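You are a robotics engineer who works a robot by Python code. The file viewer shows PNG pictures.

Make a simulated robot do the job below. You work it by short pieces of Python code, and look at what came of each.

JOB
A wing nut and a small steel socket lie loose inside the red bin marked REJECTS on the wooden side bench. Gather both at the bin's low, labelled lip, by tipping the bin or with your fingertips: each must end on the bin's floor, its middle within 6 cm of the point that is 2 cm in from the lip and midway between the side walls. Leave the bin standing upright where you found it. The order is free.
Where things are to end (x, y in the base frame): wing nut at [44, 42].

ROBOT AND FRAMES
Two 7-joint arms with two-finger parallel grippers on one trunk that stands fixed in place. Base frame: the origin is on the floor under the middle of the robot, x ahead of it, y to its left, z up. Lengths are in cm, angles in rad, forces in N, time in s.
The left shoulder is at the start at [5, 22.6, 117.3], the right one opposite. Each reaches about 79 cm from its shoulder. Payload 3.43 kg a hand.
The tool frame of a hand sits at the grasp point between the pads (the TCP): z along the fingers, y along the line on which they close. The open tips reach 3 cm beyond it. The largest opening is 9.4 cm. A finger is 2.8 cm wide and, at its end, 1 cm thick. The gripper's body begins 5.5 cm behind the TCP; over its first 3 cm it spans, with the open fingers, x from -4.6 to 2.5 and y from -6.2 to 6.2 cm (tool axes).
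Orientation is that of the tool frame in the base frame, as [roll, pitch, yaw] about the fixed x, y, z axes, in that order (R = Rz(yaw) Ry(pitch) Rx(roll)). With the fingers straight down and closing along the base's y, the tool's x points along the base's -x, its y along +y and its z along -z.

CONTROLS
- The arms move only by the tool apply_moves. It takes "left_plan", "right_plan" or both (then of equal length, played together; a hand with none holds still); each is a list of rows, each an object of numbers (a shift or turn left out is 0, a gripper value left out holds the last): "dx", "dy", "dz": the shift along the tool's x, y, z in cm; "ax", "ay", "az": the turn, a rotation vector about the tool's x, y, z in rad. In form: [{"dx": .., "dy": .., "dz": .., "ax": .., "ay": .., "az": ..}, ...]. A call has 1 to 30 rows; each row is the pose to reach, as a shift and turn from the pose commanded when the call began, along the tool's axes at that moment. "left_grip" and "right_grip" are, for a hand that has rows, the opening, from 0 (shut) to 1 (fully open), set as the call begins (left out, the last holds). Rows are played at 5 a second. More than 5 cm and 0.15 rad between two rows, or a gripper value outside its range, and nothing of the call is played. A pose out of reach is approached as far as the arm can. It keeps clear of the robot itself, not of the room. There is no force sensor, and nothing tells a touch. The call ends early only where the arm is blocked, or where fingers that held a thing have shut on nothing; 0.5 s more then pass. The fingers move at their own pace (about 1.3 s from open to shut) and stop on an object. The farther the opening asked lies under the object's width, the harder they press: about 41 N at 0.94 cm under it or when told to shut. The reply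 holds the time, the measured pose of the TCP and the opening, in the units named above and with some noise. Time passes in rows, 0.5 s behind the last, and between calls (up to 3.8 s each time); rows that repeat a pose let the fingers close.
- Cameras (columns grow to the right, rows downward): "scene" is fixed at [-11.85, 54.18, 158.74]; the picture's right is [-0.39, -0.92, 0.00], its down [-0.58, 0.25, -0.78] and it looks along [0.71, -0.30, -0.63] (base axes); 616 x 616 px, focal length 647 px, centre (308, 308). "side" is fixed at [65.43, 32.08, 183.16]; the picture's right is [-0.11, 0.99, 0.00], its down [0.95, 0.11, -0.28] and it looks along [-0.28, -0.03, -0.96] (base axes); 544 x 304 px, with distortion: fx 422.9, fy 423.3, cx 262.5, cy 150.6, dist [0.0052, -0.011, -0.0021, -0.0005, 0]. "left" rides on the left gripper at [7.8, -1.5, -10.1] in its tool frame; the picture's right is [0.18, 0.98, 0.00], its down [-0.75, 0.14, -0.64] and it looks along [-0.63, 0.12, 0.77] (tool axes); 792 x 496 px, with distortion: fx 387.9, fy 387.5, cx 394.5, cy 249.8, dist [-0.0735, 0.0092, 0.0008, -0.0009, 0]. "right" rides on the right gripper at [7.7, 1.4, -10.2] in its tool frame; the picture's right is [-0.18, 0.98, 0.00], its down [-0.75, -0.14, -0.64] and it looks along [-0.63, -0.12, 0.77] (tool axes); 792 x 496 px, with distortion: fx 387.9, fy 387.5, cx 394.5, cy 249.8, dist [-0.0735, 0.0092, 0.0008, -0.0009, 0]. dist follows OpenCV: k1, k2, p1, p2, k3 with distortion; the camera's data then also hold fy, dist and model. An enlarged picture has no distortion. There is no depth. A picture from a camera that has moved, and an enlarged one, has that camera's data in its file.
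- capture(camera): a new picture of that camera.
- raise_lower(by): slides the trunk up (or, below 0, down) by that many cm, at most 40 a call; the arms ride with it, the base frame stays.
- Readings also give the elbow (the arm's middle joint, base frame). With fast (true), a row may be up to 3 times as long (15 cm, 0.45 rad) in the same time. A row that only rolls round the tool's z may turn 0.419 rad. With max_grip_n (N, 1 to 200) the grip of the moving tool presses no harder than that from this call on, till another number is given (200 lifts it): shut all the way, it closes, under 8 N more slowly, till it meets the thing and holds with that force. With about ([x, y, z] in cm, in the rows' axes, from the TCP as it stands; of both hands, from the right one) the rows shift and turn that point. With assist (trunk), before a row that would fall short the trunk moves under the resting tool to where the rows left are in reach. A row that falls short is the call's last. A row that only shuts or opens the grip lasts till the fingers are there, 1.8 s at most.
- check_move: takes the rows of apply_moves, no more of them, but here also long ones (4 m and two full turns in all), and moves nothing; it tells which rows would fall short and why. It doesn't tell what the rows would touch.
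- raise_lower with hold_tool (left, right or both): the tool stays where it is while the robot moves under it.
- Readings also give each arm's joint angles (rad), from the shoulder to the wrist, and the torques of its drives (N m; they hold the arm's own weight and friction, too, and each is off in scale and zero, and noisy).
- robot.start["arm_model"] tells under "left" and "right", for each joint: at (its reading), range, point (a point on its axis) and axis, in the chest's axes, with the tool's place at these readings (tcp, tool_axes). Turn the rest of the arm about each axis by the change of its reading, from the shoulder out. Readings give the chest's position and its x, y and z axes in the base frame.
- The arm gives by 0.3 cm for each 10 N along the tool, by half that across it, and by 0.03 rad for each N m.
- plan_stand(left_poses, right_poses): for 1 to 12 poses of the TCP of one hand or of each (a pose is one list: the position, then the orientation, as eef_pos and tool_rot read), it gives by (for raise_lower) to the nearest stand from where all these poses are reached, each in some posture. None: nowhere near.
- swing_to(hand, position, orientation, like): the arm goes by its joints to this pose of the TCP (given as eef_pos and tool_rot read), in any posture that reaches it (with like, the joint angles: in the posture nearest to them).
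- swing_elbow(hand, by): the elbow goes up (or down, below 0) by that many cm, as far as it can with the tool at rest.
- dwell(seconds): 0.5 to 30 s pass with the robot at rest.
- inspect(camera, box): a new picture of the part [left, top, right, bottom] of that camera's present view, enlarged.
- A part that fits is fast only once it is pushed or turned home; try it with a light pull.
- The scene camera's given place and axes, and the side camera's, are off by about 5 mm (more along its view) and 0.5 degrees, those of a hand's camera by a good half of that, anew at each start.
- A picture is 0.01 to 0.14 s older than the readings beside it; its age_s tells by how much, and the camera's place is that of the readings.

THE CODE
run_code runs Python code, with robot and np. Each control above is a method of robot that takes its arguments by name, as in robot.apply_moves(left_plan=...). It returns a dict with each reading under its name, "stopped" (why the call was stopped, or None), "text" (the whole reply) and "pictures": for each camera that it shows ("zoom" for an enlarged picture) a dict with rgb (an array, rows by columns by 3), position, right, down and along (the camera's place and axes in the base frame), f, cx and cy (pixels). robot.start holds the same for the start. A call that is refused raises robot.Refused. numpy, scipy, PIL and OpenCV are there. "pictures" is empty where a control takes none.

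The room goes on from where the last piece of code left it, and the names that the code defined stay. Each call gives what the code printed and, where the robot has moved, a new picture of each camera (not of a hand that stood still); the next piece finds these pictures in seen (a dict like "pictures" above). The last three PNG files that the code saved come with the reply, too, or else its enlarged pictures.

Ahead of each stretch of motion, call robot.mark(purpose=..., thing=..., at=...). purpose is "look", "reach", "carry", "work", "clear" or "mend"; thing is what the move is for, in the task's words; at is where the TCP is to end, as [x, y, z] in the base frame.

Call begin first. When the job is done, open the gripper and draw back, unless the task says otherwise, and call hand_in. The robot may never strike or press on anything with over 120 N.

Request:
begin()

```text
The code runs in /workdir/runs/start0.
time_s: 0.0
left_eef_pos: [31.32, 32.32, 118.06]
left_tool_rot: [-3.14, 0.0, -3.139]
left_width: 9.42
left_joint angles: [0.019, 2.119, 0.403, 2.059, 2.248, -1.637, 0.621]
left_joint torques: [5.13, 5.53, 3.9, -2.22, -0.03, 0.06, 0.07]
left_elbow: [6.4, 48.01, 133.86]
right_eef_pos: [34.41, 4.34, 120.5]
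right_tool_rot: [3.141, -0.002, 3.141]
right_width: 9.42
right_joint angles: [2.035, 0.108, -1.358, 1.548, -1.1, 1.819, -1.592]
right_joint torques: [13.24, 1.34, 7.71, -2.02, 0.12, -0.04, 0.06]
right_elbow: [32.01, -23.97, 131.49]
trunk travel left (down, up): [-20.0, 6.6]
chest position: [0.03, -0.03, 117.26]
chest axes: [[1.0, -0.0002, 0.0], [0.0002, 1.0, 0.0], [0.0, 0.0, 1.0]]
at 0 s; pictures: scene, right, left, side
```

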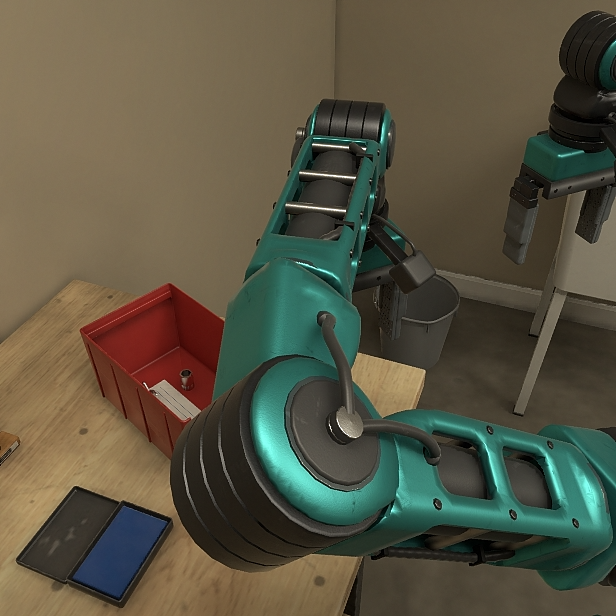

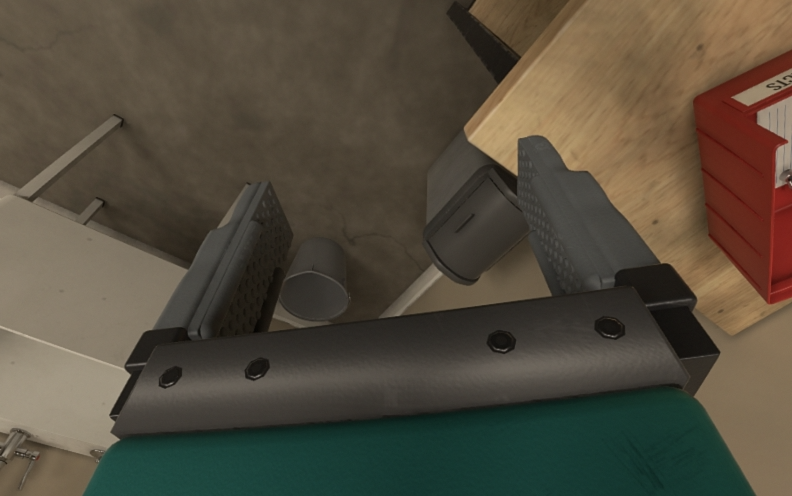

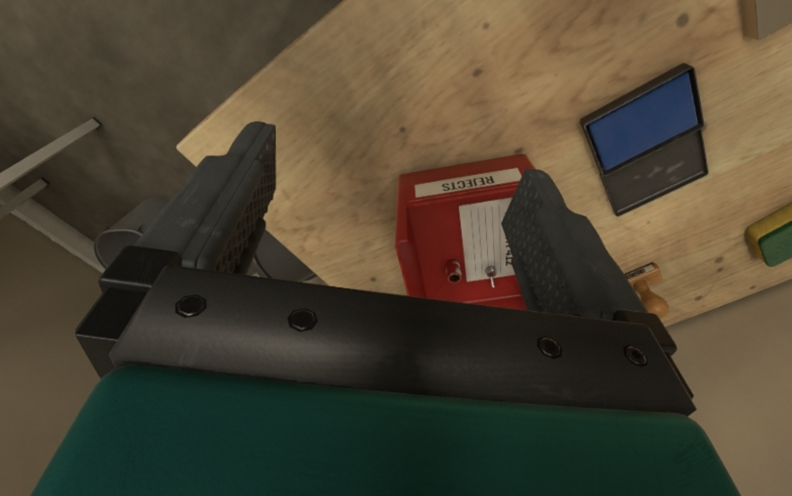

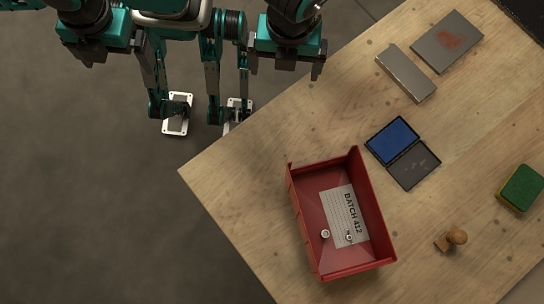

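```python
print(robot.start.keys())
for k,v in robot.start['pictures'].items():
    print(k,{a:b for a,b in v.items() if a!='rgb'})
print(robot.start['arm_model'])
r=robot.inspect(camera='side',box=[270,135,420,290])
z1=r['pictures']['zoom']; print({a:b for a,b in z1.items() if a!='rgb'},z1['rgb'].shape)
r=robot.inspect(camera='scene',box=[70,270,260,460])
z2=r['pictures']['zoom']; print({a:b for a,b in z2.items() if a!='rgb'},z2['rgb'].shape)
r=robot.inspect(camera='left',box=[380,140,560,320])
z3=r['pictures']['zoom']; print({a:b for a,b in z3.items() if a!='rgb'},z3['rgb'].shape)
```

```text
dict_keys(['stopped', 'text', 'time_s', 'left_eef_pos', 'left_tool_rot', 'left_width', 'left_joint angles', 'left_joint torques', 'left_elbow', 'right_eef_pos', 'right_tool_rot', 'right_width', 'right_joint angles', 'right_joint torques', 'right_elbow', 'trunk travel left (down, up)', 'chest position', 'chest axes', 'pictures', 'arm_model'])
scene {'position': array([-11.85,  54.18, 158.74]), 'right': array([-0.3929, -0.9196,  0.    ]), 'down': array([-0.5797,  0.2477, -0.7763]), 'along': array([ 0.7139, -0.305 , -0.6304]), 'f': 646.8, 'cx': 308.0, 'cy': 308.0, 'age_s': 0.117}
right {'position': array([ 26.77,   5.82, 130.57]), 'right': array([1.854e-01, 9.827e-01, 2.000e-04]), 'down': array([ 0.7535, -0.1423,  0.6418]), 'along': array([ 0.6306, -0.1189, -0.7669]), 'f': 387.9, 'cx': 394.5, 'cy': 249.8, 'fy': 387.5, 'dist': array([-0.0735,  0.0092,  0.0008, -0.0009,  0.    ]), 'model': 'radial', 'age_s': 0.101}
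left {'position': array([ 23.44,  30.79, 128.14]), 'right': array([-1.831e-01,  9.831e-01, -2.000e-04]), 'down': array([0.7542, 0.1406, 0.6414]), 'along': array([ 0.6306,  0.1173, -0.7672]), 'f': 387.9, 'cx': 394.5, 'cy': 249.8, 'fy': 387.5, 'dist': array([-0.0735,  0.0092,  0.0008, -0.0009,  0.    ]), 'model': 'radial', 'age_s': 0.101}
side {'position': array([ 65.43,  32.08, 183.16]), 'right': array([-0.1127,  0.9936,  0.    ]), 'down': array([ 0.9544,  0.1082, -0.2783]), 'along': array([-0.2765, -0.0314, -0.9605]), 'f': 422.9, 'cx': 262.5, 'cy': 150.6, 'fy': 423.3, 'dist': array([ 0.0052, -0.011 , -0.0021, -0.0005,  0.    ]), 'model': 'radial', 'age_s': 0.126}
{'left': {'at': [0.01902, 2.11935, 0.40335, 2.05862, 2.24868, -1.63764, 0.62081], 'range': [[-1.15192, 2.96706], [-0.40143, 2.56563], [-2.56563, 2.56563], [0.03491, 2.51327], [-2.86234, 2.86234], [-2.00713, 2.00713], [-3.00197, 3.00197]], 'point': [[5.0, 16.12, 0.0], [5.0, 22.56, 0.0], [4.91, 30.34, 4.75], [6.53, 48.08, 16.54], [15.0, 43.93, 18.42], [31.22, 32.32, 19.76], [31.22, 32.32, 14.26]], 'axis': [[0.0, -1.0, 0.0], [0.9998, 0.0, 0.0189], [0.0099, -0.8533, -0.5213], [0.4072, 0.4796, -0.7773], [-0.8113, 0.5807, -0.0667], [-0.5821, -0.8131, 0.0002], [0.0002, 0.0001, 1.0]], 'slides': [False, False, False, False, False, False, False], 'tcp': [31.22, 32.31, 0.76], 'tool_axes': [[-1.0, 0.0004, 0.0002], [0.0004, 1.0, -0.0001], [-0.0002, -0.0001, -1.0]]}, 'right': {'at': [2.03523, 0.10769, -1.35839, 1.54741, -1.09991, 1.81863, -1.59174], 'range': [[-1.15192, 2.96706], [-0.40143, 2.56563], [-2.56563, 2.56563], [0.03491, 2.51327], [-2.86234, 2.86234], [-2.00713, 2.00713], [-3.00197, 3.00197]], 'point': [[5.0, -16.12, 0.0], [5.0, -22.56, 0.0], [13.1, -23.54, 4.06], [32.0, -23.88, 14.0], [33.97, -15.02, 17.19], [34.38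, 4.35, 22.11], [34.38, 4.35, 16.61]], 'axis': [[0.0, -1.0, 0.0], [0.4479, 0.0, -0.8941], [0.8889, -0.1074, 0.4453], [-0.4581, -0.2096, 0.8638], [0.0203, 0.9691, 0.2459], [-0.9998, 0.0209, 0.0001], [-0.0001, 0.0006, -1.0]], 'slides': [False, False, False, False, False, False, False], 'tcp': [34.37, 4.36, 3.11], 'tool_axes': [[-1.0, -0.0001, 0.0001], [-0.0001, 1.0, 0.0006], [-0.0001, 0.0006, -1.0]]}}
{'position': array([ 65.43,  32.08, 183.16]), 'right': array([-0.1127,  0.9936,  0.    ]), 'down': array([ 0.9544,  0.1082, -0.2783]), 'along': array([-0.2765, -0.0314, -0.9605]), 'f': 836.9, 'cx': 108.4, 'cy': 30.8, 'age_s': 0.126} (307, 544, 3)
{'position': array([-11.85,  54.18, 158.74]), 'right': array([-0.3929, -0.9196,  0.    ]), 'down': array([-0.5797,  0.2477, -0.7763]), 'along': array([ 0.7139, -0.305 , -0.6304]), 'f': 2097.0, 'cx': 771.6, 'cy': 123.2, 'age_s': 0.117} (616, 616, 3)
{'position': array([ 23.44,  30.79, 128.14]), 'right': array([-1.831e-01,  9.831e-01, -2.000e-04]), 'down': array([0.7542, 0.1406, 0.6414]), 'along': array([ 0.6306,  0.1173, -0.7672]), 'f': 1052.3, 'cx': 186.3, 'cy': 304.6, 'age_s': 0.101} (498, 792, 3)
at 0 s; pictures: 002_zoom.png, 003_zoom.png, 004_zoom.png
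```

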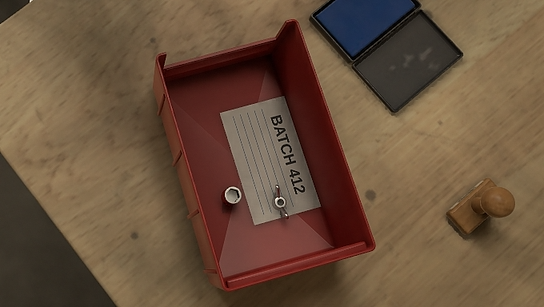

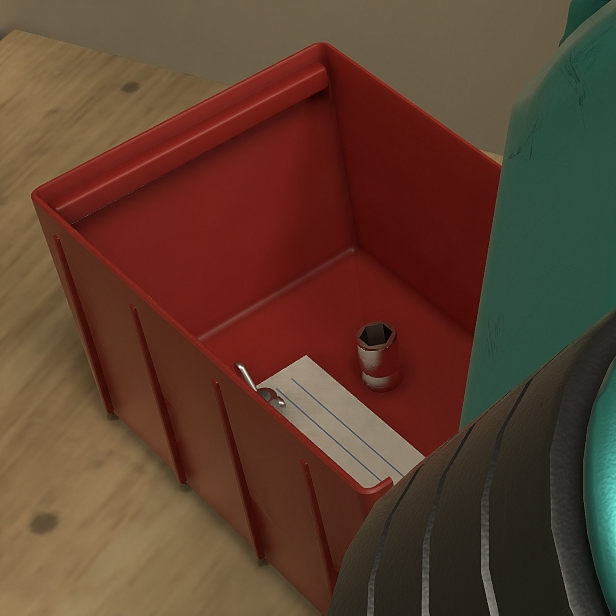

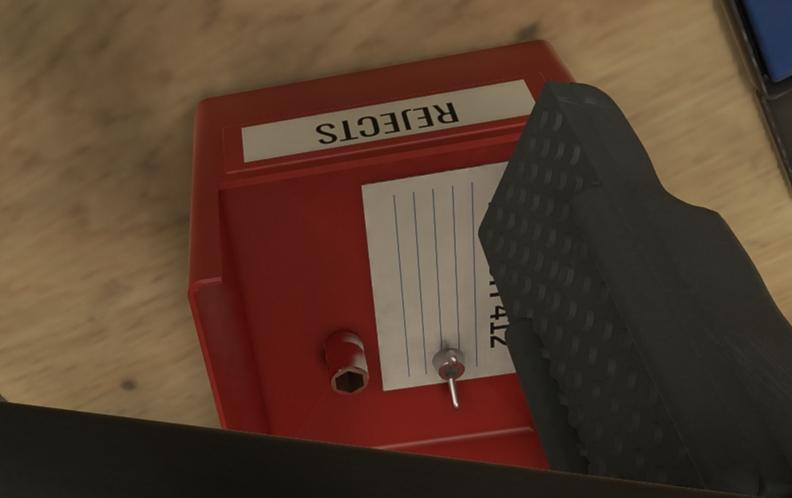

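```python
from PIL import Image
import cv2
def zoom(cam,box):
    return robot.inspect(camera=cam,box=box)['pictures']['zoom']
def ray(p,u,v):
    if 'dist' in p and p.get('dist') is not None:
        K=np.array([[p['f'],0,p['cx']],[0,p.get('fy',p['f']),p['cy']],[0,0,1]])
        x,y=cv2.undistortPoints(np.array([[[u,v]]],float),K,np.array(p['dist']))[0,0]
    else:
        x=(u-p['cx'])/p['f']; y=(v-p['cy'])/p['f']
    d=p['right']*x+p['down']*y+p['along']
    return np.array(p['position']),d/np.linalg.norm(d)
def tri(*obs):
    A=np.zeros((3,3));b=np.zeros(3);R=[]
    for p,u,v in obs:
        o,d=ray(p,u,v);M=np.eye(3)-np.outer(d,d);A+=M;b+=M@o;R.append((o,M))
    X=np.linalg.solve(A,b)
    return X.round(2),[round(float(np.linalg.norm(M@(X-o))),2) for o,M in R]
def atz(p,u,v,z):
    o,d=ray(p,u,v);return (o+d*(z-o[2])/d[2]).round(2)
def proj(p,X):
    d=np.array(X,float)-p['position'];x=d@p['right'];y=d@p['down'];z=d@p['along']
    if p.get('dist') is not None:
        K=np.array([[p['f'],0,p['cx']],[0,p.get('fy',p['f']),p['cy']],[0,0,1]])
        return cv2.projectPoints(np.array([[x,y,z]]),np.zeros(3),np.zeros(3),K,np.array(p['dist']))[0][0,0]
    return np.array([p['cx']+p['f']*x/z,p['cy']+p['f']*y/z])
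print('socket top',tri((z1,233,195),(z2,376,334),(z3,350,379)))
print('nut',tri((z1,280,202),(z2,269,395),(z3,451,367)))
print('back corner (right)',tri((z1,226,289),(z2,322,44)))
print('back corner (left)',tri((z1,374,248),(z2,34,194)))
print('front top right',tri((z1,157,64),(z3,192,288)))
print('front top left',tri((z1,296,20),(z2,366,494)))
print('card back right',tri((z1,254,225),(z2,306,355),(z3,384,390)))
print('card front right',tri((z1,220,113),(z3,362,185)))
z4=zoom('side',[305,205,375,255])
z5=zoom('side',[275,135,375,195])
z6=zoom('left',[430,240,520,305])
```

```text
socket top (array([55.89, 44.4 , 92.74]), [0.11, 0.22, 0.29])
nut (array([55.82, 49.61, 91.04]), [0.18, 0.32, 0.35])
back corner (right) (array([ 65.6 ,  43.09, 101.96]), [0.02, 0.02])
back corner (left) (array([ 60.33,  56.57, 101.84]), [0.07, 0.07])
front top right (array([ 44.76,  34.8 , 101.33]), [0.14, 0.14])
front top left (array([ 38.83,  48.1 , 102.16]), [0.06, 0.06])
card back right (array([58.57, 47.27, 90.16]), [0.12, 0.16, 0.26])
card front right (array([46.76, 42.71, 90.07]), [0.11, 0.11])
at 0 s; pictures: 005_zoom.png, 006_zoom.png, 007_zoom.png
```

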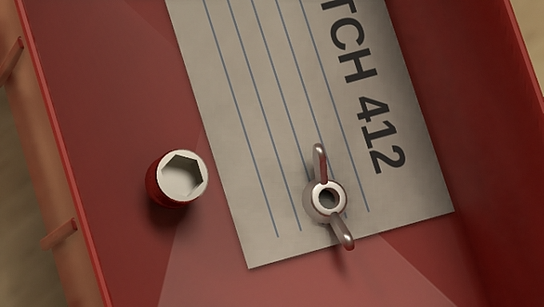

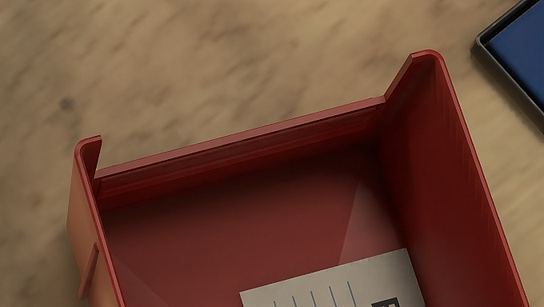

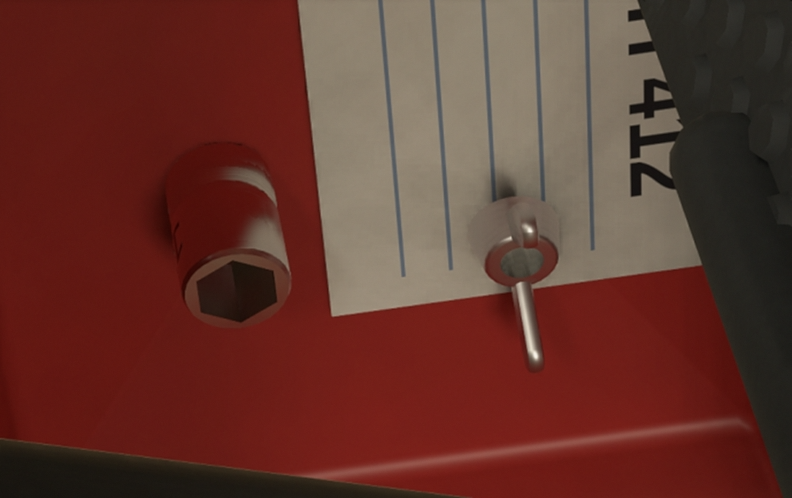

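```python
g1=zoom('scene',[470,90,616,280])
g2=zoom('scene',[320,200,460,350])
g3=zoom('side',[230,0,350,90])
```

```text
at 0 s; pictures: 008_zoom.png, 009_zoom.png, 010_zoom.png
```

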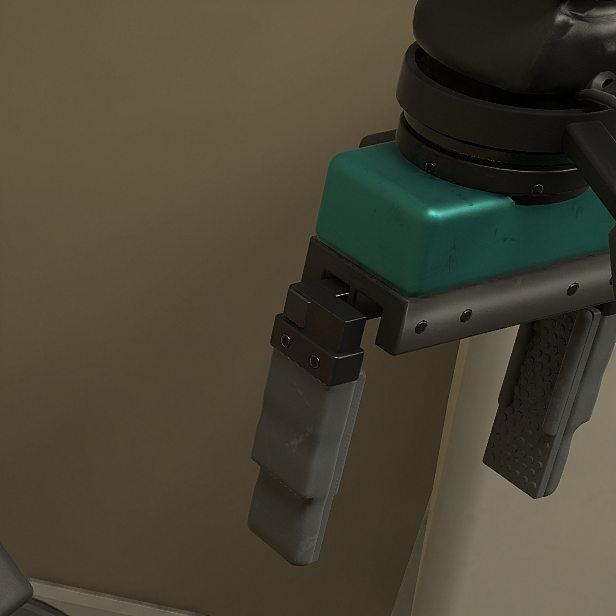

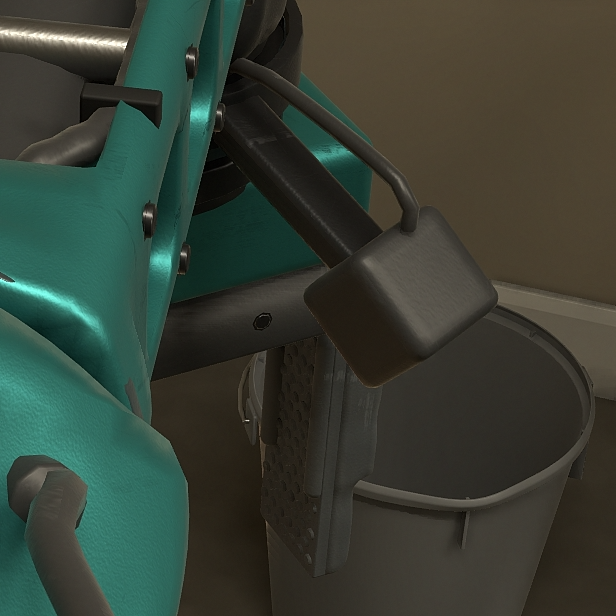

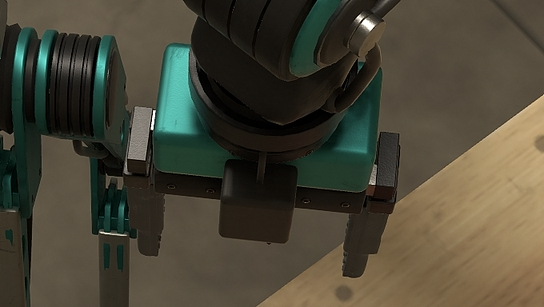

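```python
tl=np.array(robot.start['left_eef_pos']);tr=np.array(robot.start['right_eef_pos'])
def atplane(p,u,v,n,c):
    o,d=ray(p,u,v);n=np.array(n,float);return (o+d*(c-o@n)/(d@n)).round(2)
for nm,(u,v,z) in dict(tipR=(147,254,115.06),tipL=(353,276,115.06),railR=(152,193,123.6),railL=(361,213,123.6),greenR=(154,168,125.5),greenL=(367,192,125.5),gtR=(155,135,129),gtL=(378,158,129),boxR=(219,235,123.6),boxL=(288,243,123.6)).items():
    print(nm,atz(g3,u,v,z)-tl)
for nm,(u,v) in dict(railbot=(392,355),railtop=(410,298),greentop=(433,215)).items():
    print(nm,atplane(g1,u,v,[1,0,0],tr[0]-2.5)-tr)
print('cam proj',proj(g2,robot.start['pictures']['left']['position']),g2['f'],np.linalg.norm(robot.start['pictures']['left']['position']-g2['position']))
th=np.radians(21.6);U=np.array([np.cos(th),np.sin(th),0]);V=np.array([-np.sin(th),np.cos(th),0]);O=np.array([44,42,0.])
def tob(X): 
    d=np.array(X)-O;return np.array([d@U,d@V,d[2]]).round(2)
def fromb(u,v,z): return O+u*U+v*V+np.array([0,0,z])
for nm,X in dict(BR=[65.6,43.09,101.96],BL=[60.33,56.57,101.84],FR=[44.76,34.8,101.33],FL=[38.83,48.1,102.16],sock=[55.89,44.4,92.74],nut=[55.82,49.61,91.04]).items(): print(nm,tob(X))
print('card',[tob(atz(z1,u,v,90.1)) for u,v in [(220,113),(284,96),(321,207),(254,225)]])
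print('lipR',tob(tri((z5,95,176),(z3,222,187))[0]), tri((z5,95,176),(z3,222,187)))
print('sock',tri((z4,182,176),(z6,237,288),(z2,376,334)))
print('nut top',tri((z4,328,198),(z6,521,260)))
print('wing front',tri((z4,318,146),(z6,527,232)))
print('wing back',tri((z4,351,246),(z6,535,366),(z2,238,366)))
z7=zoom('right',[680,60,792,310])
z8=zoom('left',[390,145,540,235])
```

```text
tipR [ 0.79 -5.61 -3.  ]
tipL [ 0.83  5.05 -3.  ]
railR [ 1.9  -5.07  5.54]
railL [1.83 4.5  5.54]
greenR [ 1.69 -4.98  7.44]
greenL [1.81 4.53 7.44]
gtR [ 2.11 -4.83 10.94]
gtL [ 2.13  4.58 10.94]
boxR [ 3.66 -1.81  5.54]
boxL [3.71 1.34 5.54]
railbot [-2.5   4.75  5.38]
railtop [-2.5   4.63  7.34]
greentop [-2.5   4.59 10.09]
cam proj [364.6384887  315.03541185] 2656.1 52.238263753689225
BR [ 20.48  -6.94 101.96]
BL [ 20.55   7.54 101.84]
FR [ -1.94  -6.97 101.33]
FL [ -2.56   7.57 102.16]
sock [11.94 -2.15 92.74]
nut [13.79  2.72 91.04]
card [array([ 2.83, -0.46, 90.1 ]), array([ 2.86,  7.11, 90.1 ]), array([15.63,  7.09, 90.1 ]), array([15.54, -0.56, 90.1 ])]
lipR [-2.42 -5.79 96.42] (array([43.88, 35.73, 96.42]), [0.16, 0.16])
sock (array([55.92, 44.39, 92.76]), [0.1, 0.26, 0.18])
nut top (array([55.95, 49.87, 90.77]), [0.13, 0.13])
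wing front (array([54.33, 49.19, 91.89]), [0.11, 0.11])
wing back (array([57.53, 50.42, 91.8 ]), [0.1, 0.19, 0.17])
at 0 s; pictures: 011_zoom.png, 012_zoom.png
```

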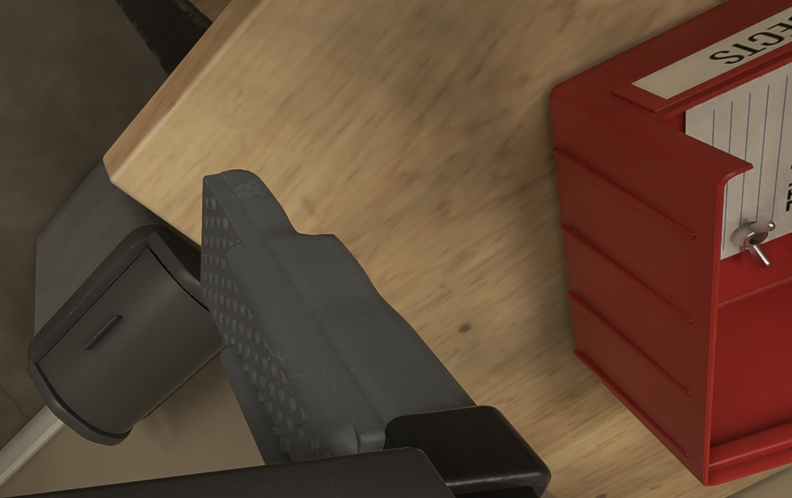

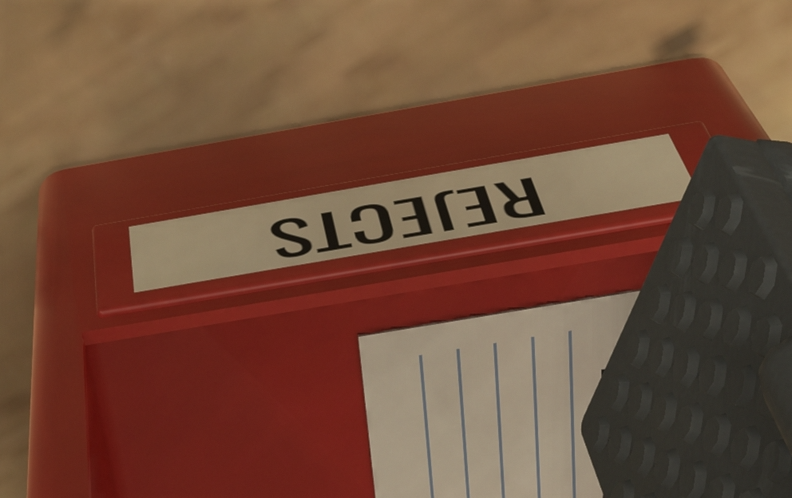

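```python
from scipy.spatial.transform import Rotation as Rot
from scipy.interpolate import PchipInterpolator
print('ledge',tob(tri((z2,326,68),(z1,224,279))[0]),tri((z2,326,68),(z1,224,279))[1])
print('floor BR',tob(atz(z2,355,248,90.05)))
R0=np.diag([-1.,1,-1])
def Rb(pitch,lean,yaw=0):
    return (Rot.from_euler('z',th+np.radians(yaw))*Rot.from_euler('x',np.radians(lean))*Rot.from_euler('y',-np.radians(pitch))).as_matrix()@R0
def pose(w):
    # w: tip centre (u,v,z), pitch, lean, yaw (deg)
    R=Rb(*w[3:6]);return fromb(*w[:3])-3*R[:,2],R
cmdP=np.array([31.26,32.31,118.05]);cmdR=R0.copy()
cur=np.r_[tob(cmdP+3*cmdR[:,2]),0,0,-np.degrees(th)]
def rows_of(ws,P=None,R=None):
    P=cmdP if P is None else P;R=cmdR if R is None else R
    out=[]
    for w in ws:
        p,r=pose(w);d=R.T@(p-P);a=Rot.from_matrix(R.T@r).as_rotvec()
        out.append(dict(zip(['dx','dy','dz','ax','ay','az'],map(float,np.r_[d,a]))))
    return out
def path(keys,ts,n,ease=True):
    f=PchipInterpolator(ts,np.array(keys,float));s=np.arange(1,n+1)/n
    if ease: s=0.35*s+0.65*(3*s**2-2*s**3)
    return f(s*ts[-1])
def boxpts(x,y,z,st=0.3):
    g=np.meshgrid(*[np.linspace(a,b,max(2,int(abs(b-a)/st)+1)) for a,b in (x,y,z)]);return np.c_[g[0].ravel(),g[1].ravel(),g[2].ravel()]
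parts=dict(body=boxpts((-2.5,2.5),(-4.85,4.85),(-11,-5.4)),box=boxpts((-4.6,-2),(-1.7,1.7),(-11,-5.5)),cam=boxpts((5.8,10.8),(-3.5,0.5),(-13.5,-8.3)),fing=boxpts((-1.4,1.4),(-2.2,2.2),(-5.5,3)))
walls=dict(right=((-2.4,20.6),(-7.1,-6.7),(90,102)),left=((-2.4,20.6),(7.3,7.7),(90,102)),back=((20.2,20.6),(-7,7.6),(90,102)),ledge=((19.2,20.6),(-7,7.6),(99.3,101.2)),lip=((-2.8,-2),(-7,7.6),(90,96.6)),flR=((-2.5,-1.9),(-7,-5.6),(90,102)),flL=((-2.5,-1.9),(6.2,7.6),(90,102)))
def clear(ws):
    best={}
    for w in ws:
        p,R=pose(w)
        for pn,pts in parts.items():
            X=pts@R.T+p-O;B=np.c_[X@U,X@V,X[:,2]]
            for wn,b in walls.items():
                b=np.array(b);d=np.linalg.norm(np.maximum(0,np.maximum(b[:,0]-B,B-b[:,1])),axis=1).min()
                best[(pn,wn)]=min(best.get((pn,wn),99),round(float(d),2))
    return sorted(best.items(),key=lambda t:t[1])[:4]
w1=[14.2,-1.9,99,7,-8,0]
p1=path([cur,[1,-2.6,109.5,4,-4,-9],w1],[0,0.55,1],13)
print(clear(p1))
test=[w1,[14.7,-2.15,90.5,7,-8,0],[3,-2,90.5,-4,-7,0],[16.5,2.9,95,20,9,0],[16.5,2.9,90.8,20,9,0],[3,1.5,90.4,5,3,0]]
for w in test: print(w,clear([w]))
print(robot.check_move(left_plan=rows_of(list(p1)+test))['text'])
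```

```text
ledge [ 19.7   -6.64 101.19] [0.16, 0.16]
floor BR [20.04 -6.58 90.05]
[(('fing', 'right'), 2.5), (('fing', 'ledge'), 3.61), (('fing', 'back'), 4.61), (('body', 'left'), 5.39)]
[14.2, -1.9, 99, 7, -8, 0] [(('fing', 'right'), 2.6), (('fing', 'ledge'), 3.61), (('fing', 'back'), 4.61), (('body', 'left'), 5.39)]
[14.7, -2.15, 90.5, 7, -8, 0] [(('body', 'right'), 0.87), (('box', 'ledge'), 0.97), (('box', 'back'), 1.97), (('fing', 'right'), 2.35)]
[3, -2, 90.5, -4, -7, 0] [(('body', 'right'), 0.89), (('cam', 'flR'), 1.63), (('fing', 'right'), 2.5), (('cam', 'right'), 2.7)]
[16.5, 2.9, 95, 20, 9, 0] [(('body', 'left'), 1.0), (('fing', 'left'), 2.15), (('fing', 'back'), 2.38), (('fing', 'ledge'), 2.5)]
[16.5, 2.9, 90.8, 20, 9, 0] [(('body', 'left'), 0.71), (('box', 'ledge'), 1.28), (('fing', 'left'), 2.15), (('box', 'back'), 2.28)]
[3, 1.5, 90.4, 5, 3, 0] [(('body', 'left'), 1.38), (('body', 'flL'), 1.47), (('body', 'flR'), 2.11), (('body', 'lip'), 2.45)]
left hand would fall short: row 15 (row 15: joint 1, 2, 5 at its end (1 is at the shoulder); short by 1.0 cm and 0.0 rad; another posture of the arm reaches the last pose; with assist the robot looks for a place from which the rows are in reach)
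at 0 s; pictures: scene, side
```

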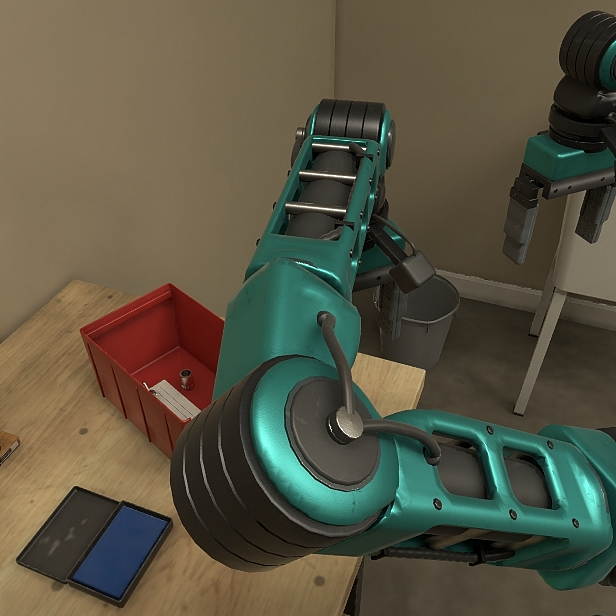

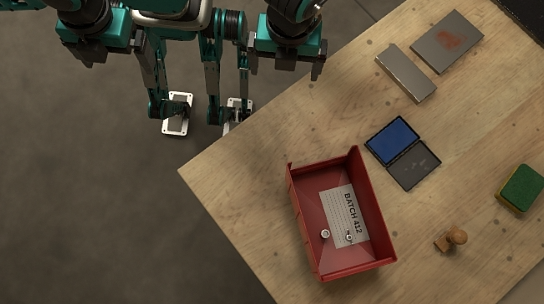

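```python
from scipy.optimize import least_squares, minimize
am=robot.start['arm_model']['left'];q0=np.array(am['at']);rng=np.array(am['range'])
def fk(q,ch=117.28):
    R=np.eye(3);t=np.zeros(3);pts=[]
    for i in range(7):
        p=np.array(am['point'][i]);a=np.array(am['axis'][i]);a/=np.linalg.norm(a)
        pts.append(R@p+t+[0,0,ch])
        r=Rot.from_rotvec(a*(q[i]-q0[i])).as_matrix()
        t=R@(p-r@p)+t;R=R@r
    return R@np.array(am['tcp'])+t+[0,0,ch],R@np.array(am['tool_axes']).T,np.array(pts)
def ikm(w,qs,ch):
    P,Rr=pose(w)
    def con(x):
        p,R,_=fk(x[:7],ch);return np.r_[(p-P)/30,Rot.from_matrix(R@Rr.T).as_rotvec()]
    s=minimize(lambda x:-x[7],np.r_[qs,0],constraints=[dict(type='eq',fun=con),dict(type='ineq',fun=lambda x:np.r_[x[:7]-rng[:,0],rng[:,1]-x[:7]]-x[7])],method='SLSQP',options=dict(maxiter=100))
    return s.x[:7].round(2),round(s.x[7],2),fk(s.x[:7],ch)[2][3].round(1),s.success
for ch in (117.28,109,104):
    print(ch)
    for w in test: print(' ',ikm(w,np.array([-0.8,2.3,1,1.3,2.4,-1.5,.5]),ch))
print('other')
for w in test: print(' ',ikm(w,np.array([1.6,.9,-1.4,1.2,1.9,-1.3,.5]),117.28))
def pl(w):
    p,R=pose(w);return list(map(float,np.r_[p,Rot.from_matrix(R).as_euler('xyz')]))
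print(robot.plan_stand(left_poses=[pl(w) for w in test])['text'])
for dz in (4,7,10):
    ws=[np.array(w,float)+[0,0,dz,0,0,0] for w in test]
    print(dz,robot.check_move(left_plan=rows_of(ws))['text'])
```

```text
117.28
  (array([-1.03,  2.44,  0.39,  0.93,  2.54, -1.12,  0.18]), np.float64(0.12), array([ 26.3,  41.5, 127.9]), True)
  (array([-1.2 ,  2.57,  0.15,  0.87,  2.91, -0.93,  0.01]), np.float64(-0.05), array([ 29.6,  38.8, 124.8]), True)
  (array([-0.93,  2.34,  0.24,  1.39,  2.46, -0.96,  0.32]), np.float64(0.22), array([ 23.4,  44. , 128.6]), True)
  (array([-1.02,  2.43,  0.32,  1.14,  2.07, -0.82,  0.48]), np.float64(0.13), array([ 26. ,  41.9, 128. ]), True)
  (array([-1.1 ,  2.51,  0.19,  1.12,  2.23, -0.67,  0.45]), np.float64(0.05), array([ 27.9,  40.2, 126.8]), True)
  (array([-0.84,  2.25,  0.25,  1.58,  2.  , -0.89,  0.65]), np.float64(0.32), array([ 20.7,  45.9, 128.9]), True)
109
  (array([-0.99,  2.4 ,  0.67,  0.83,  2.3 , -1.38,  0.25]), np.float64(0.16), array([ 25.3,  42.2, 120.5]), True)
  (array([-1.05,  2.47,  0.38,  0.89,  2.58, -1.13,  0.16]), np.float64(0.1), array([ 27. ,  40.9, 119.3]), True)
  (array([-0.8 ,  2.21,  0.45,  1.4 ,  2.25, -1.24,  0.46]), np.float64(0.35), array([ 19.9,  46.3, 120.9]), True)
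  (array([-0.93,  2.34,  0.55,  1.11,  1.9 , -1.09,  0.46]), np.float64(0.23), array([ 23.5,  43.7, 120.8]), True)
  (array([-0.96,  2.38,  0.43,  1.14,  1.97, -0.95,  0.48]), np.float64(0.19), array([ 24.5,  43. , 120.3]), True)
  (array([-0.7 ,  2.12,  0.45,  1.59,  1.89, -1.22,  0.66]), np.float64(0.45), array([ 17.1,  48.1, 120.4]), True)
104
  (array([-1.01,  2.42,  0.88,  0.69,  2.16, -1.56,  0.25]), np.float64(0.15), array([ 25.8,  41.5, 115.7]), True)
  (array([-1.02,  2.43,  0.55,  0.84,  2.42, -1.28,  0.22]), np.float64(0.13), array([ 26.1,  41.6, 115. ]), True)
  (array([-0.76,  2.18,  0.59,  1.37,  2.19, -1.41,  0.5 ]), np.float64(0.39), array([ 18.8,  46.9, 116. ]), True)
  (array([-0.91,  2.32,  0.7 ,  1.05,  1.83, -1.25,  0.42]), np.float64(0.24), array([ 23. ,  43.9, 116.1]), True)
  (array([-0.92,  2.34,  0.58,  1.1 ,  1.89, -1.12,  0.46]), np.float64(0.23), array([ 23.4,  43.7, 115.8]), True)
  (array([-0.67,  2.08,  0.59,  1.55,  1.88, -1.4 ,  0.65]), np.float64(0.48), array([ 16.1,  48.5, 115.4]), True)
other
  (array([ 1.81,  0.9 , -1.92,  0.93,  1.87, -1.36,  0.37]), np.float64(0.64), array([ 24.9,  45.2, 121.4]), True)
  (array([ 1.57,  0.88, -1.8 ,  0.87,  1.81, -1.24,  0.34]), np.float64(0.77), array([ 25.9,  44.7, 116.8]), True)
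  (array([ 1.69,  1.13, -1.9 ,  1.39,  1.8 , -1.35,  0.58]), np.float64(0.66), array([ 19.6,  49.3, 118.3]), True)
  (array([ 1.66,  0.99, -1.79,  1.14,  1.36, -1.24,  0.55]), np.float64(0.77), array([ 23.2,  46.9, 118.5]), True)
  (array([ 1.54,  0.98, -1.73,  1.12,  1.31, -1.17,  0.57]), np.float64(0.84), array([ 23.5,  46.7, 116.3]), True)
  (array([ 1.7 ,  1.23, -1.89,  1.58,  1.51, -1.34,  0.74]), np.float64(0.67), array([ 17.1,  50.5, 118.2]), True)
by: 0.0
4 every row is in reach
7 every row is in reach
10 every row is in reach
at 0 s; pictures: scene, side
```

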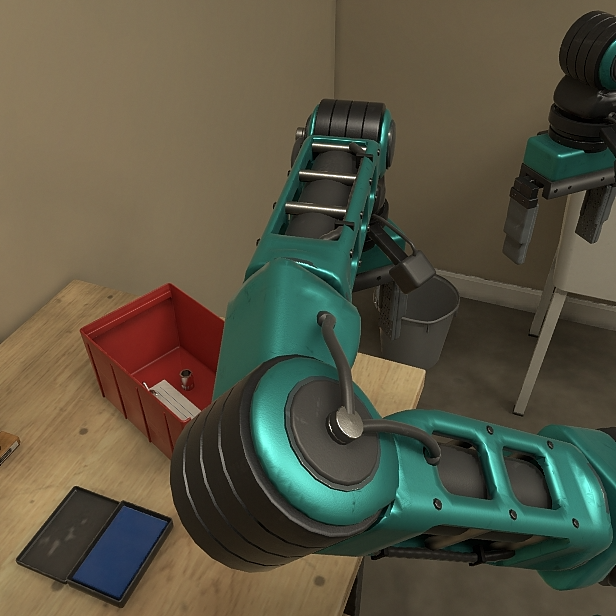

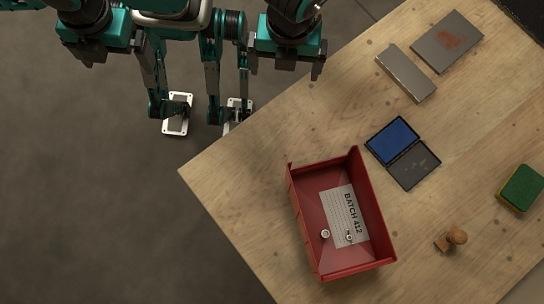

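```python
robot.mark(purpose='reach',thing='small steel socket',at=list(map(float,pose(w1)[0])))
r=robot.raise_lower(by=-8)
print(r['text'])
cmdP=cmdP+[0,0,-8];cur=cur+[0,0,-8,0,0,0]
def go(ws,grip=None,**kw):
    global cmdP,cmdR,cur,last
    a=dict(left_plan=rows_of(ws),**kw)
    if grip is not None:a['left_grip']=grip
    last=robot.apply_moves(**a)
    cur=np.array(ws[-1],float);cmdP,cmdR=pose(cur)
    Rm=Rot.from_euler('xyz',last['left_tool_rot']).as_matrix();Pm=np.array(last['left_eef_pos'])
    print('stopped',last['stopped'],'err',(Pm-cmdP).round(2),Rot.from_matrix(Rm@cmdR.T).as_rotvec().round(3),'tip',tob(Pm+3*Rm[:,2]),'w',last['left_width'])
    print(last['left_joint angles'],last['left_joint torques'],last.get('chest position'))
    return last
p1=path([cur,[4,-2.3,105,4.5,-5,-7],w1],[0,0.62,1],12)
print(clear(p1),np.array(r['left_eef_pos'])-cmdP)
if r['stopped'] is None and np.linalg.norm(np.array(r['left_eef_pos'])-cmdP)<0.5 and clear(p1)[0][1]>2:
    r1=go(p1,grip=1.25/9.4)
    a1=zoom('left',[330,0,600,170])
```

```text
time_s: 1.6
left_eef_pos: [31.17, 32.29, 110.19]
left_tool_rot: [-3.14, 0.0, -3.139]
left_width: 9.42
left_joint angles: [0.021, 2.121, 0.401, 2.058, 2.25, -1.637, 0.62]
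left_joint torques: [4.6, 5.2, 3.62, -1.91, -0.01, 0.15, 0.07]
left_elbow: [6.38, 47.92, 126.06]
right_eef_pos: [34.31, 4.31, 112.52]
right_tool_rot: [3.139, -0.002, 3.141]
right_width: 9.42
right_joint angles: [2.039, 0.108, -1.36, 1.548, -1.098, 1.817, -1.592]
right_joint torques: [12.86, 1.89, 7.58, -1.96, 0.09, -0.13, 0.11]
right_elbow: [32.16, -23.78, 123.57]
trunk travel left (down, up): [-12.0, 14.6]
chest position: [-0.1, 0.01, 109.41]
chest axes: [[1.0, 0.0, 0.0001], [0.0, 1.0, 0.0], [-0.0001, 0.0, 1.0]]
[(('fing', 'right'), 2.54), (('fing', 'ledge'), 3.61), (('fing', 'flR'), 3.94), (('fing', 'back'), 4.61)] [-0.09 -0.02  0.14]
stopped None err [ 0.05 -0.03 -0.02] [-0.004  0.004 -0.004] tip [14.22 -1.95 98.98] w 1.27
[-0.976, 2.426, 0.59, 0.824, 2.375, -1.358, 0.229] [13.49, 3.33, 3.03, -1.97, -0.01, 0.27, 0.07] [-0.09, 0.01, 109.41]
at 4 s; pictures: scene, right, left, side, 022_zoom.png
```

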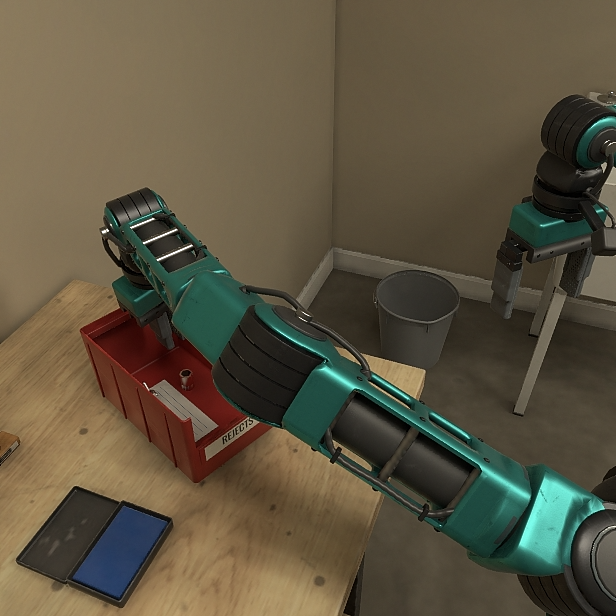

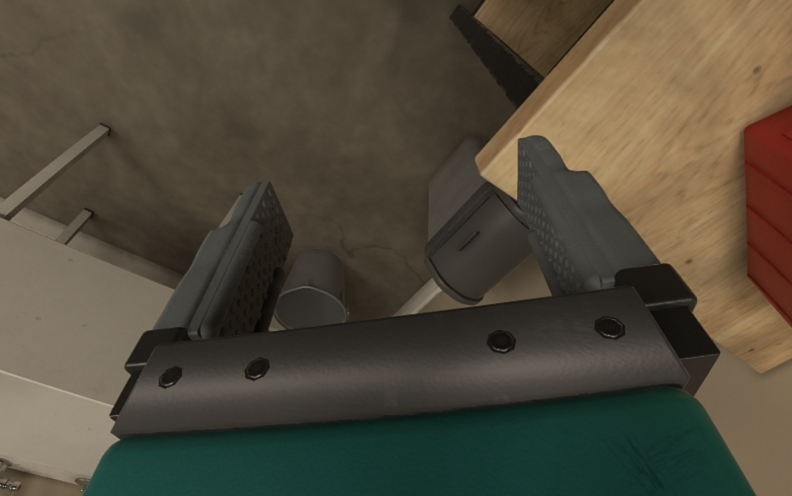

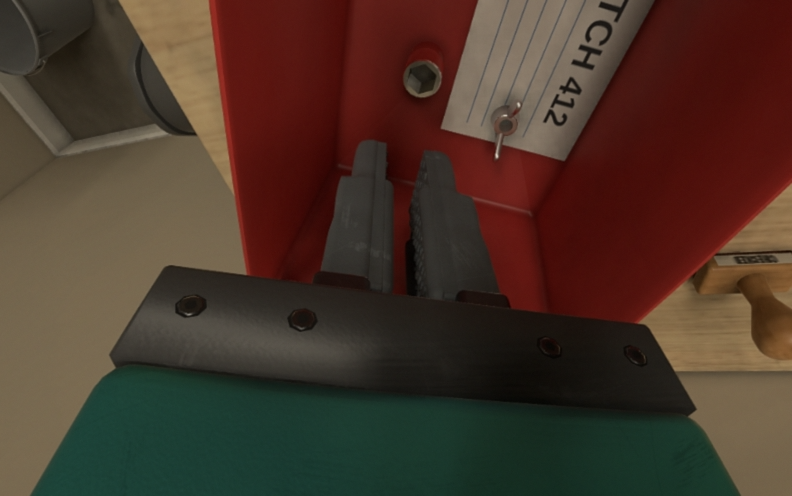

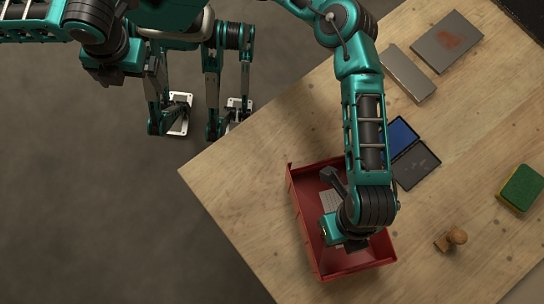

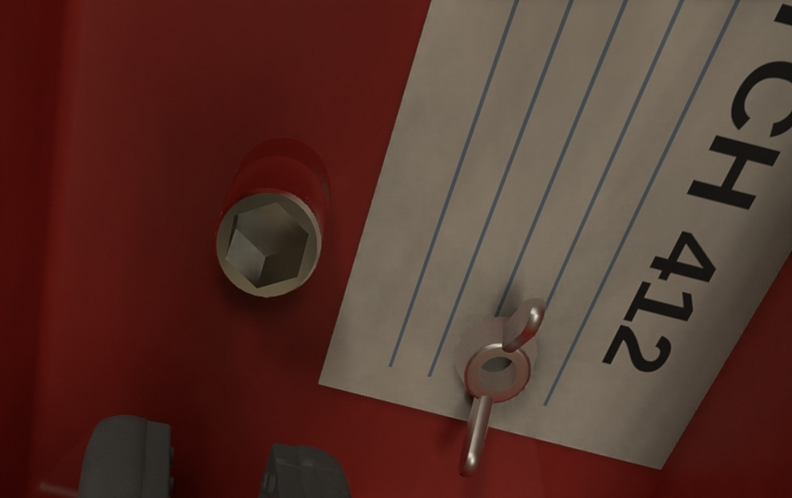

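```python
L1=seen['left']
def tb(*o):
    X,e=tri(*o);return tob(X),e
print('cam',tob(a1['position']))
print('sock',tb((a1,268,244),(z6,237,288)),tb((a1,268,244),(z4,182,176)),tob(atz(a1,268,244,92.8)))
print('nut',tb((a1,497,372),(z6,521,260)),tb((a1,497,372),(z4,328,198)),tob(atz(a1,497,372,91)))
print('card BR',tb((a1,318,383),(z6,331,316)),tb((a1,318,383),(z4,249,269)))
for z in (89.5,90,90.5):
    A=atz(a1,318,383,z);B=atz(a1,662,469,z);print(z,tob(A),tob(B),np.linalg.norm(A-B))
print('wingF',tb((a1,535,313),(z6,527,232)),tob(atz(a1,535,313,91.9)),'wingB',tb((a1,468,468),(z6,535,364)),tob(atz(a1,468,468,91.9)))
for u,v in [(214,0),(232,150),(249,270),(792,183),(650,312)]: print('rim',tob(atz(L1,u,v,102)))
for u,v in [(338,164),(533,213)]: print('floor',tob(atz(L1,u,v,90.1)))
Rm=Rot.from_euler('xyz',last['left_tool_rot']).as_matrix();Pm=np.array(last['left_eef_pos'])
for u,v in [(170,423),(272,445),(98,420),(335,455)]:
    X=atplane(a1,u,v,Rm[:,2],Rm[:,2]@Pm+3);print('tip',(Rm.T@(X-Pm)).round(2))
s1=zoom('scene',[110,290,230,410])
a2=zoom('left',[320,120,500,300])
for x in (1.4,-1.4):
  for y in (-1.63,1.63): print(proj(s1,Pm+Rm@np.array([x,y,3])).round(),proj(a2,Pm+Rm@np.array([x,y,3])).round(),proj(a2,Pm+Rm@np.array([x,y*0.39,3])).round())
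```

```text
cam [  4.85  -1.84 111.06]
sock (array([12.19, -2.06, 92.38]), [0.13, 0.13]) (array([12.04, -2.21, 92.73]), [0.03, 0.03]) [12.03 -2.18 92.8 ]
nut (array([14.31,  2.98, 90.44]), [0.11, 0.11]) (array([14.01,  2.73, 91.06]), [0.0, 0.0]) [14.04  2.75 91.  ]
card BR (array([15.85, -0.37, 89.71]), [0.12, 0.12]) (array([15.58, -0.53, 90.21]), [0.0, 0.0])
89.5 [15.95 -0.49 89.5 ] [15.92  7.34 89.5 ] 7.821489627941723
90 [15.69 -0.51 90.  ] [15.66  7.12 90.  ] 7.637650162189943
90.5 [15.43 -0.55 90.5 ] [15.4  6.9 90.5] 7.453811105736447
wingF (array([12.55,  2.94, 91.57]), [0.1, 0.1]) [12.39  2.75 91.9 ] wingB (array([16.06,  3.01, 91.32]), [0.11, 0.11]) [15.69  2.77 91.9 ]
rim [  7.75  -6.96 102.  ]
rim [ 11.75  -6.95 102.  ]
rim [ 17.26  -6.92 102.  ]
rim [  8.36   7.67 102.  ]
rim [ 14.13   7.63 102.  ]
floor [19.87 -6.32 90.1 ]
floor [19.84  6.99 90.1 ]
tip [ 2.05 -0.81  3.  ]
tip [2.   0.57 3.  ]
tip [ 1.92 -1.74  3.  ]
tip [2.   1.43 3.  ]
[383. 225.] [261. 100.] [335. 112.]
[286. 294.] [498. 140.] [427. 128.]
[320. 170.] [237. 270.] [303. 280.]
[224. 237.] [449. 302.] [385. 292.]
at 4 s; pictures: 024_zoom.png, 025_zoom.png
```

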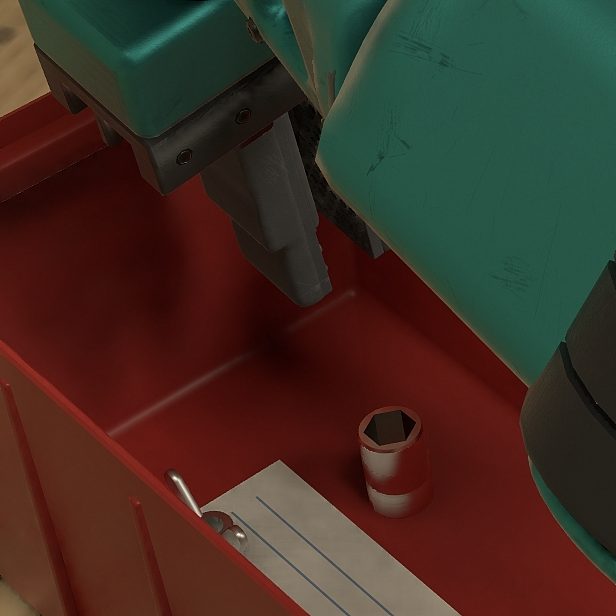

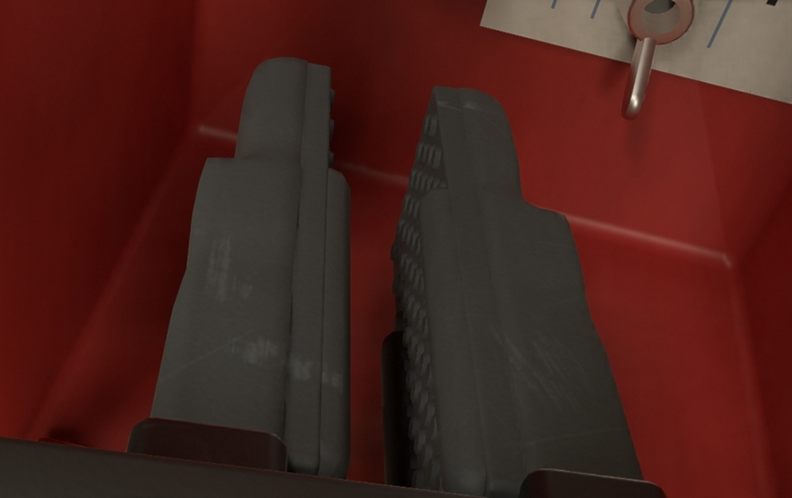

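```python
L0=robot.start['pictures']['left'];RC0=robot.start['pictures']['right']
def tp(r,h='left'): return np.array(r[h+'_eef_pos']),Rot.from_euler('xyz',r[h+'_tool_rot']).as_matrix()
T0=tp(robot.start);T1=tp(r1);TR0=tp(robot.start,'right');TR1=tp(r1,'right')
for u,v in [(275,124),(524,171),(503,222)]:
    X=atplane(L0,u,v,T0[1][:,2],T0[1][:,2]@T0[0]+3);print('tip open',(T0[1].T@(X-T0[0])).round(2))
for u,v in [(546,82),(478,232)]:
    X=atplane(z3,u,v,T0[1][:,2],T0[1][:,2]@T0[0]+3);print('tip open z',(T0[1].T@(X-T0[0])).round(2))
for u,v in [(270,182),(519,138),(293,236)]:
    X=atplane(RC0,u,v,TR0[1][:,2],TR0[1][:,2]@TR0[0]+3);print('tip open R',(TR0[1].T@(X-TR0[0])).round(2))
for u,v in [(330,66),(433,87),(391,250)]:
    X=atplane(a2,u,v,T1[1][:,2],T1[1][:,2]@T1[0]+3);print('tip',(T1[1].T@(X-T1[0])).round(2))
for u,v in [(164,265),(648,324)]:
    X=atplane(L1,u,v,T1[1][:,2],T1[1][:,2]@T1[0]-5.5);print('rail',(T1[1].T@(X-T1[0])).round(2))
print(proj(s1,fromb(12.04,-2.2,92.75)),proj(s1,fromb(15.6,-0.52,90.15)))
s2=zoom('scene',[480,220,600,340])
s3=zoom('scene',[140,365,280,505])
d1=zoom('side',[300,200,400,290])
```

```text
tip open [ 2.02 -4.68  3.  ]
tip open [1.86 4.6  3.  ]
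tip open [-0.57  4.65  3.  ]
tip open z [1.95 4.62 3.  ]
tip open z [-0.64  4.6   3.  ]
tip open R [ 1.14 -4.64  3.  ]
tip open R [1.21 4.81 3.  ]
tip open R [-1.55 -4.68  3.  ]
tip [ 2.03 -0.81  3.  ]
tip [2.   0.57 3.  ]
tip [-0.63  0.56  3.  ]
rail [ 3.22 -4.49 -5.5 ]
rail [ 3.29  4.09 -5.5 ]
[386.32209    430.28120204] [275.67444979 461.37785536]
at 4 s; pictures: 026_zoom.png, 027_zoom.png, 028_zoom.png
```

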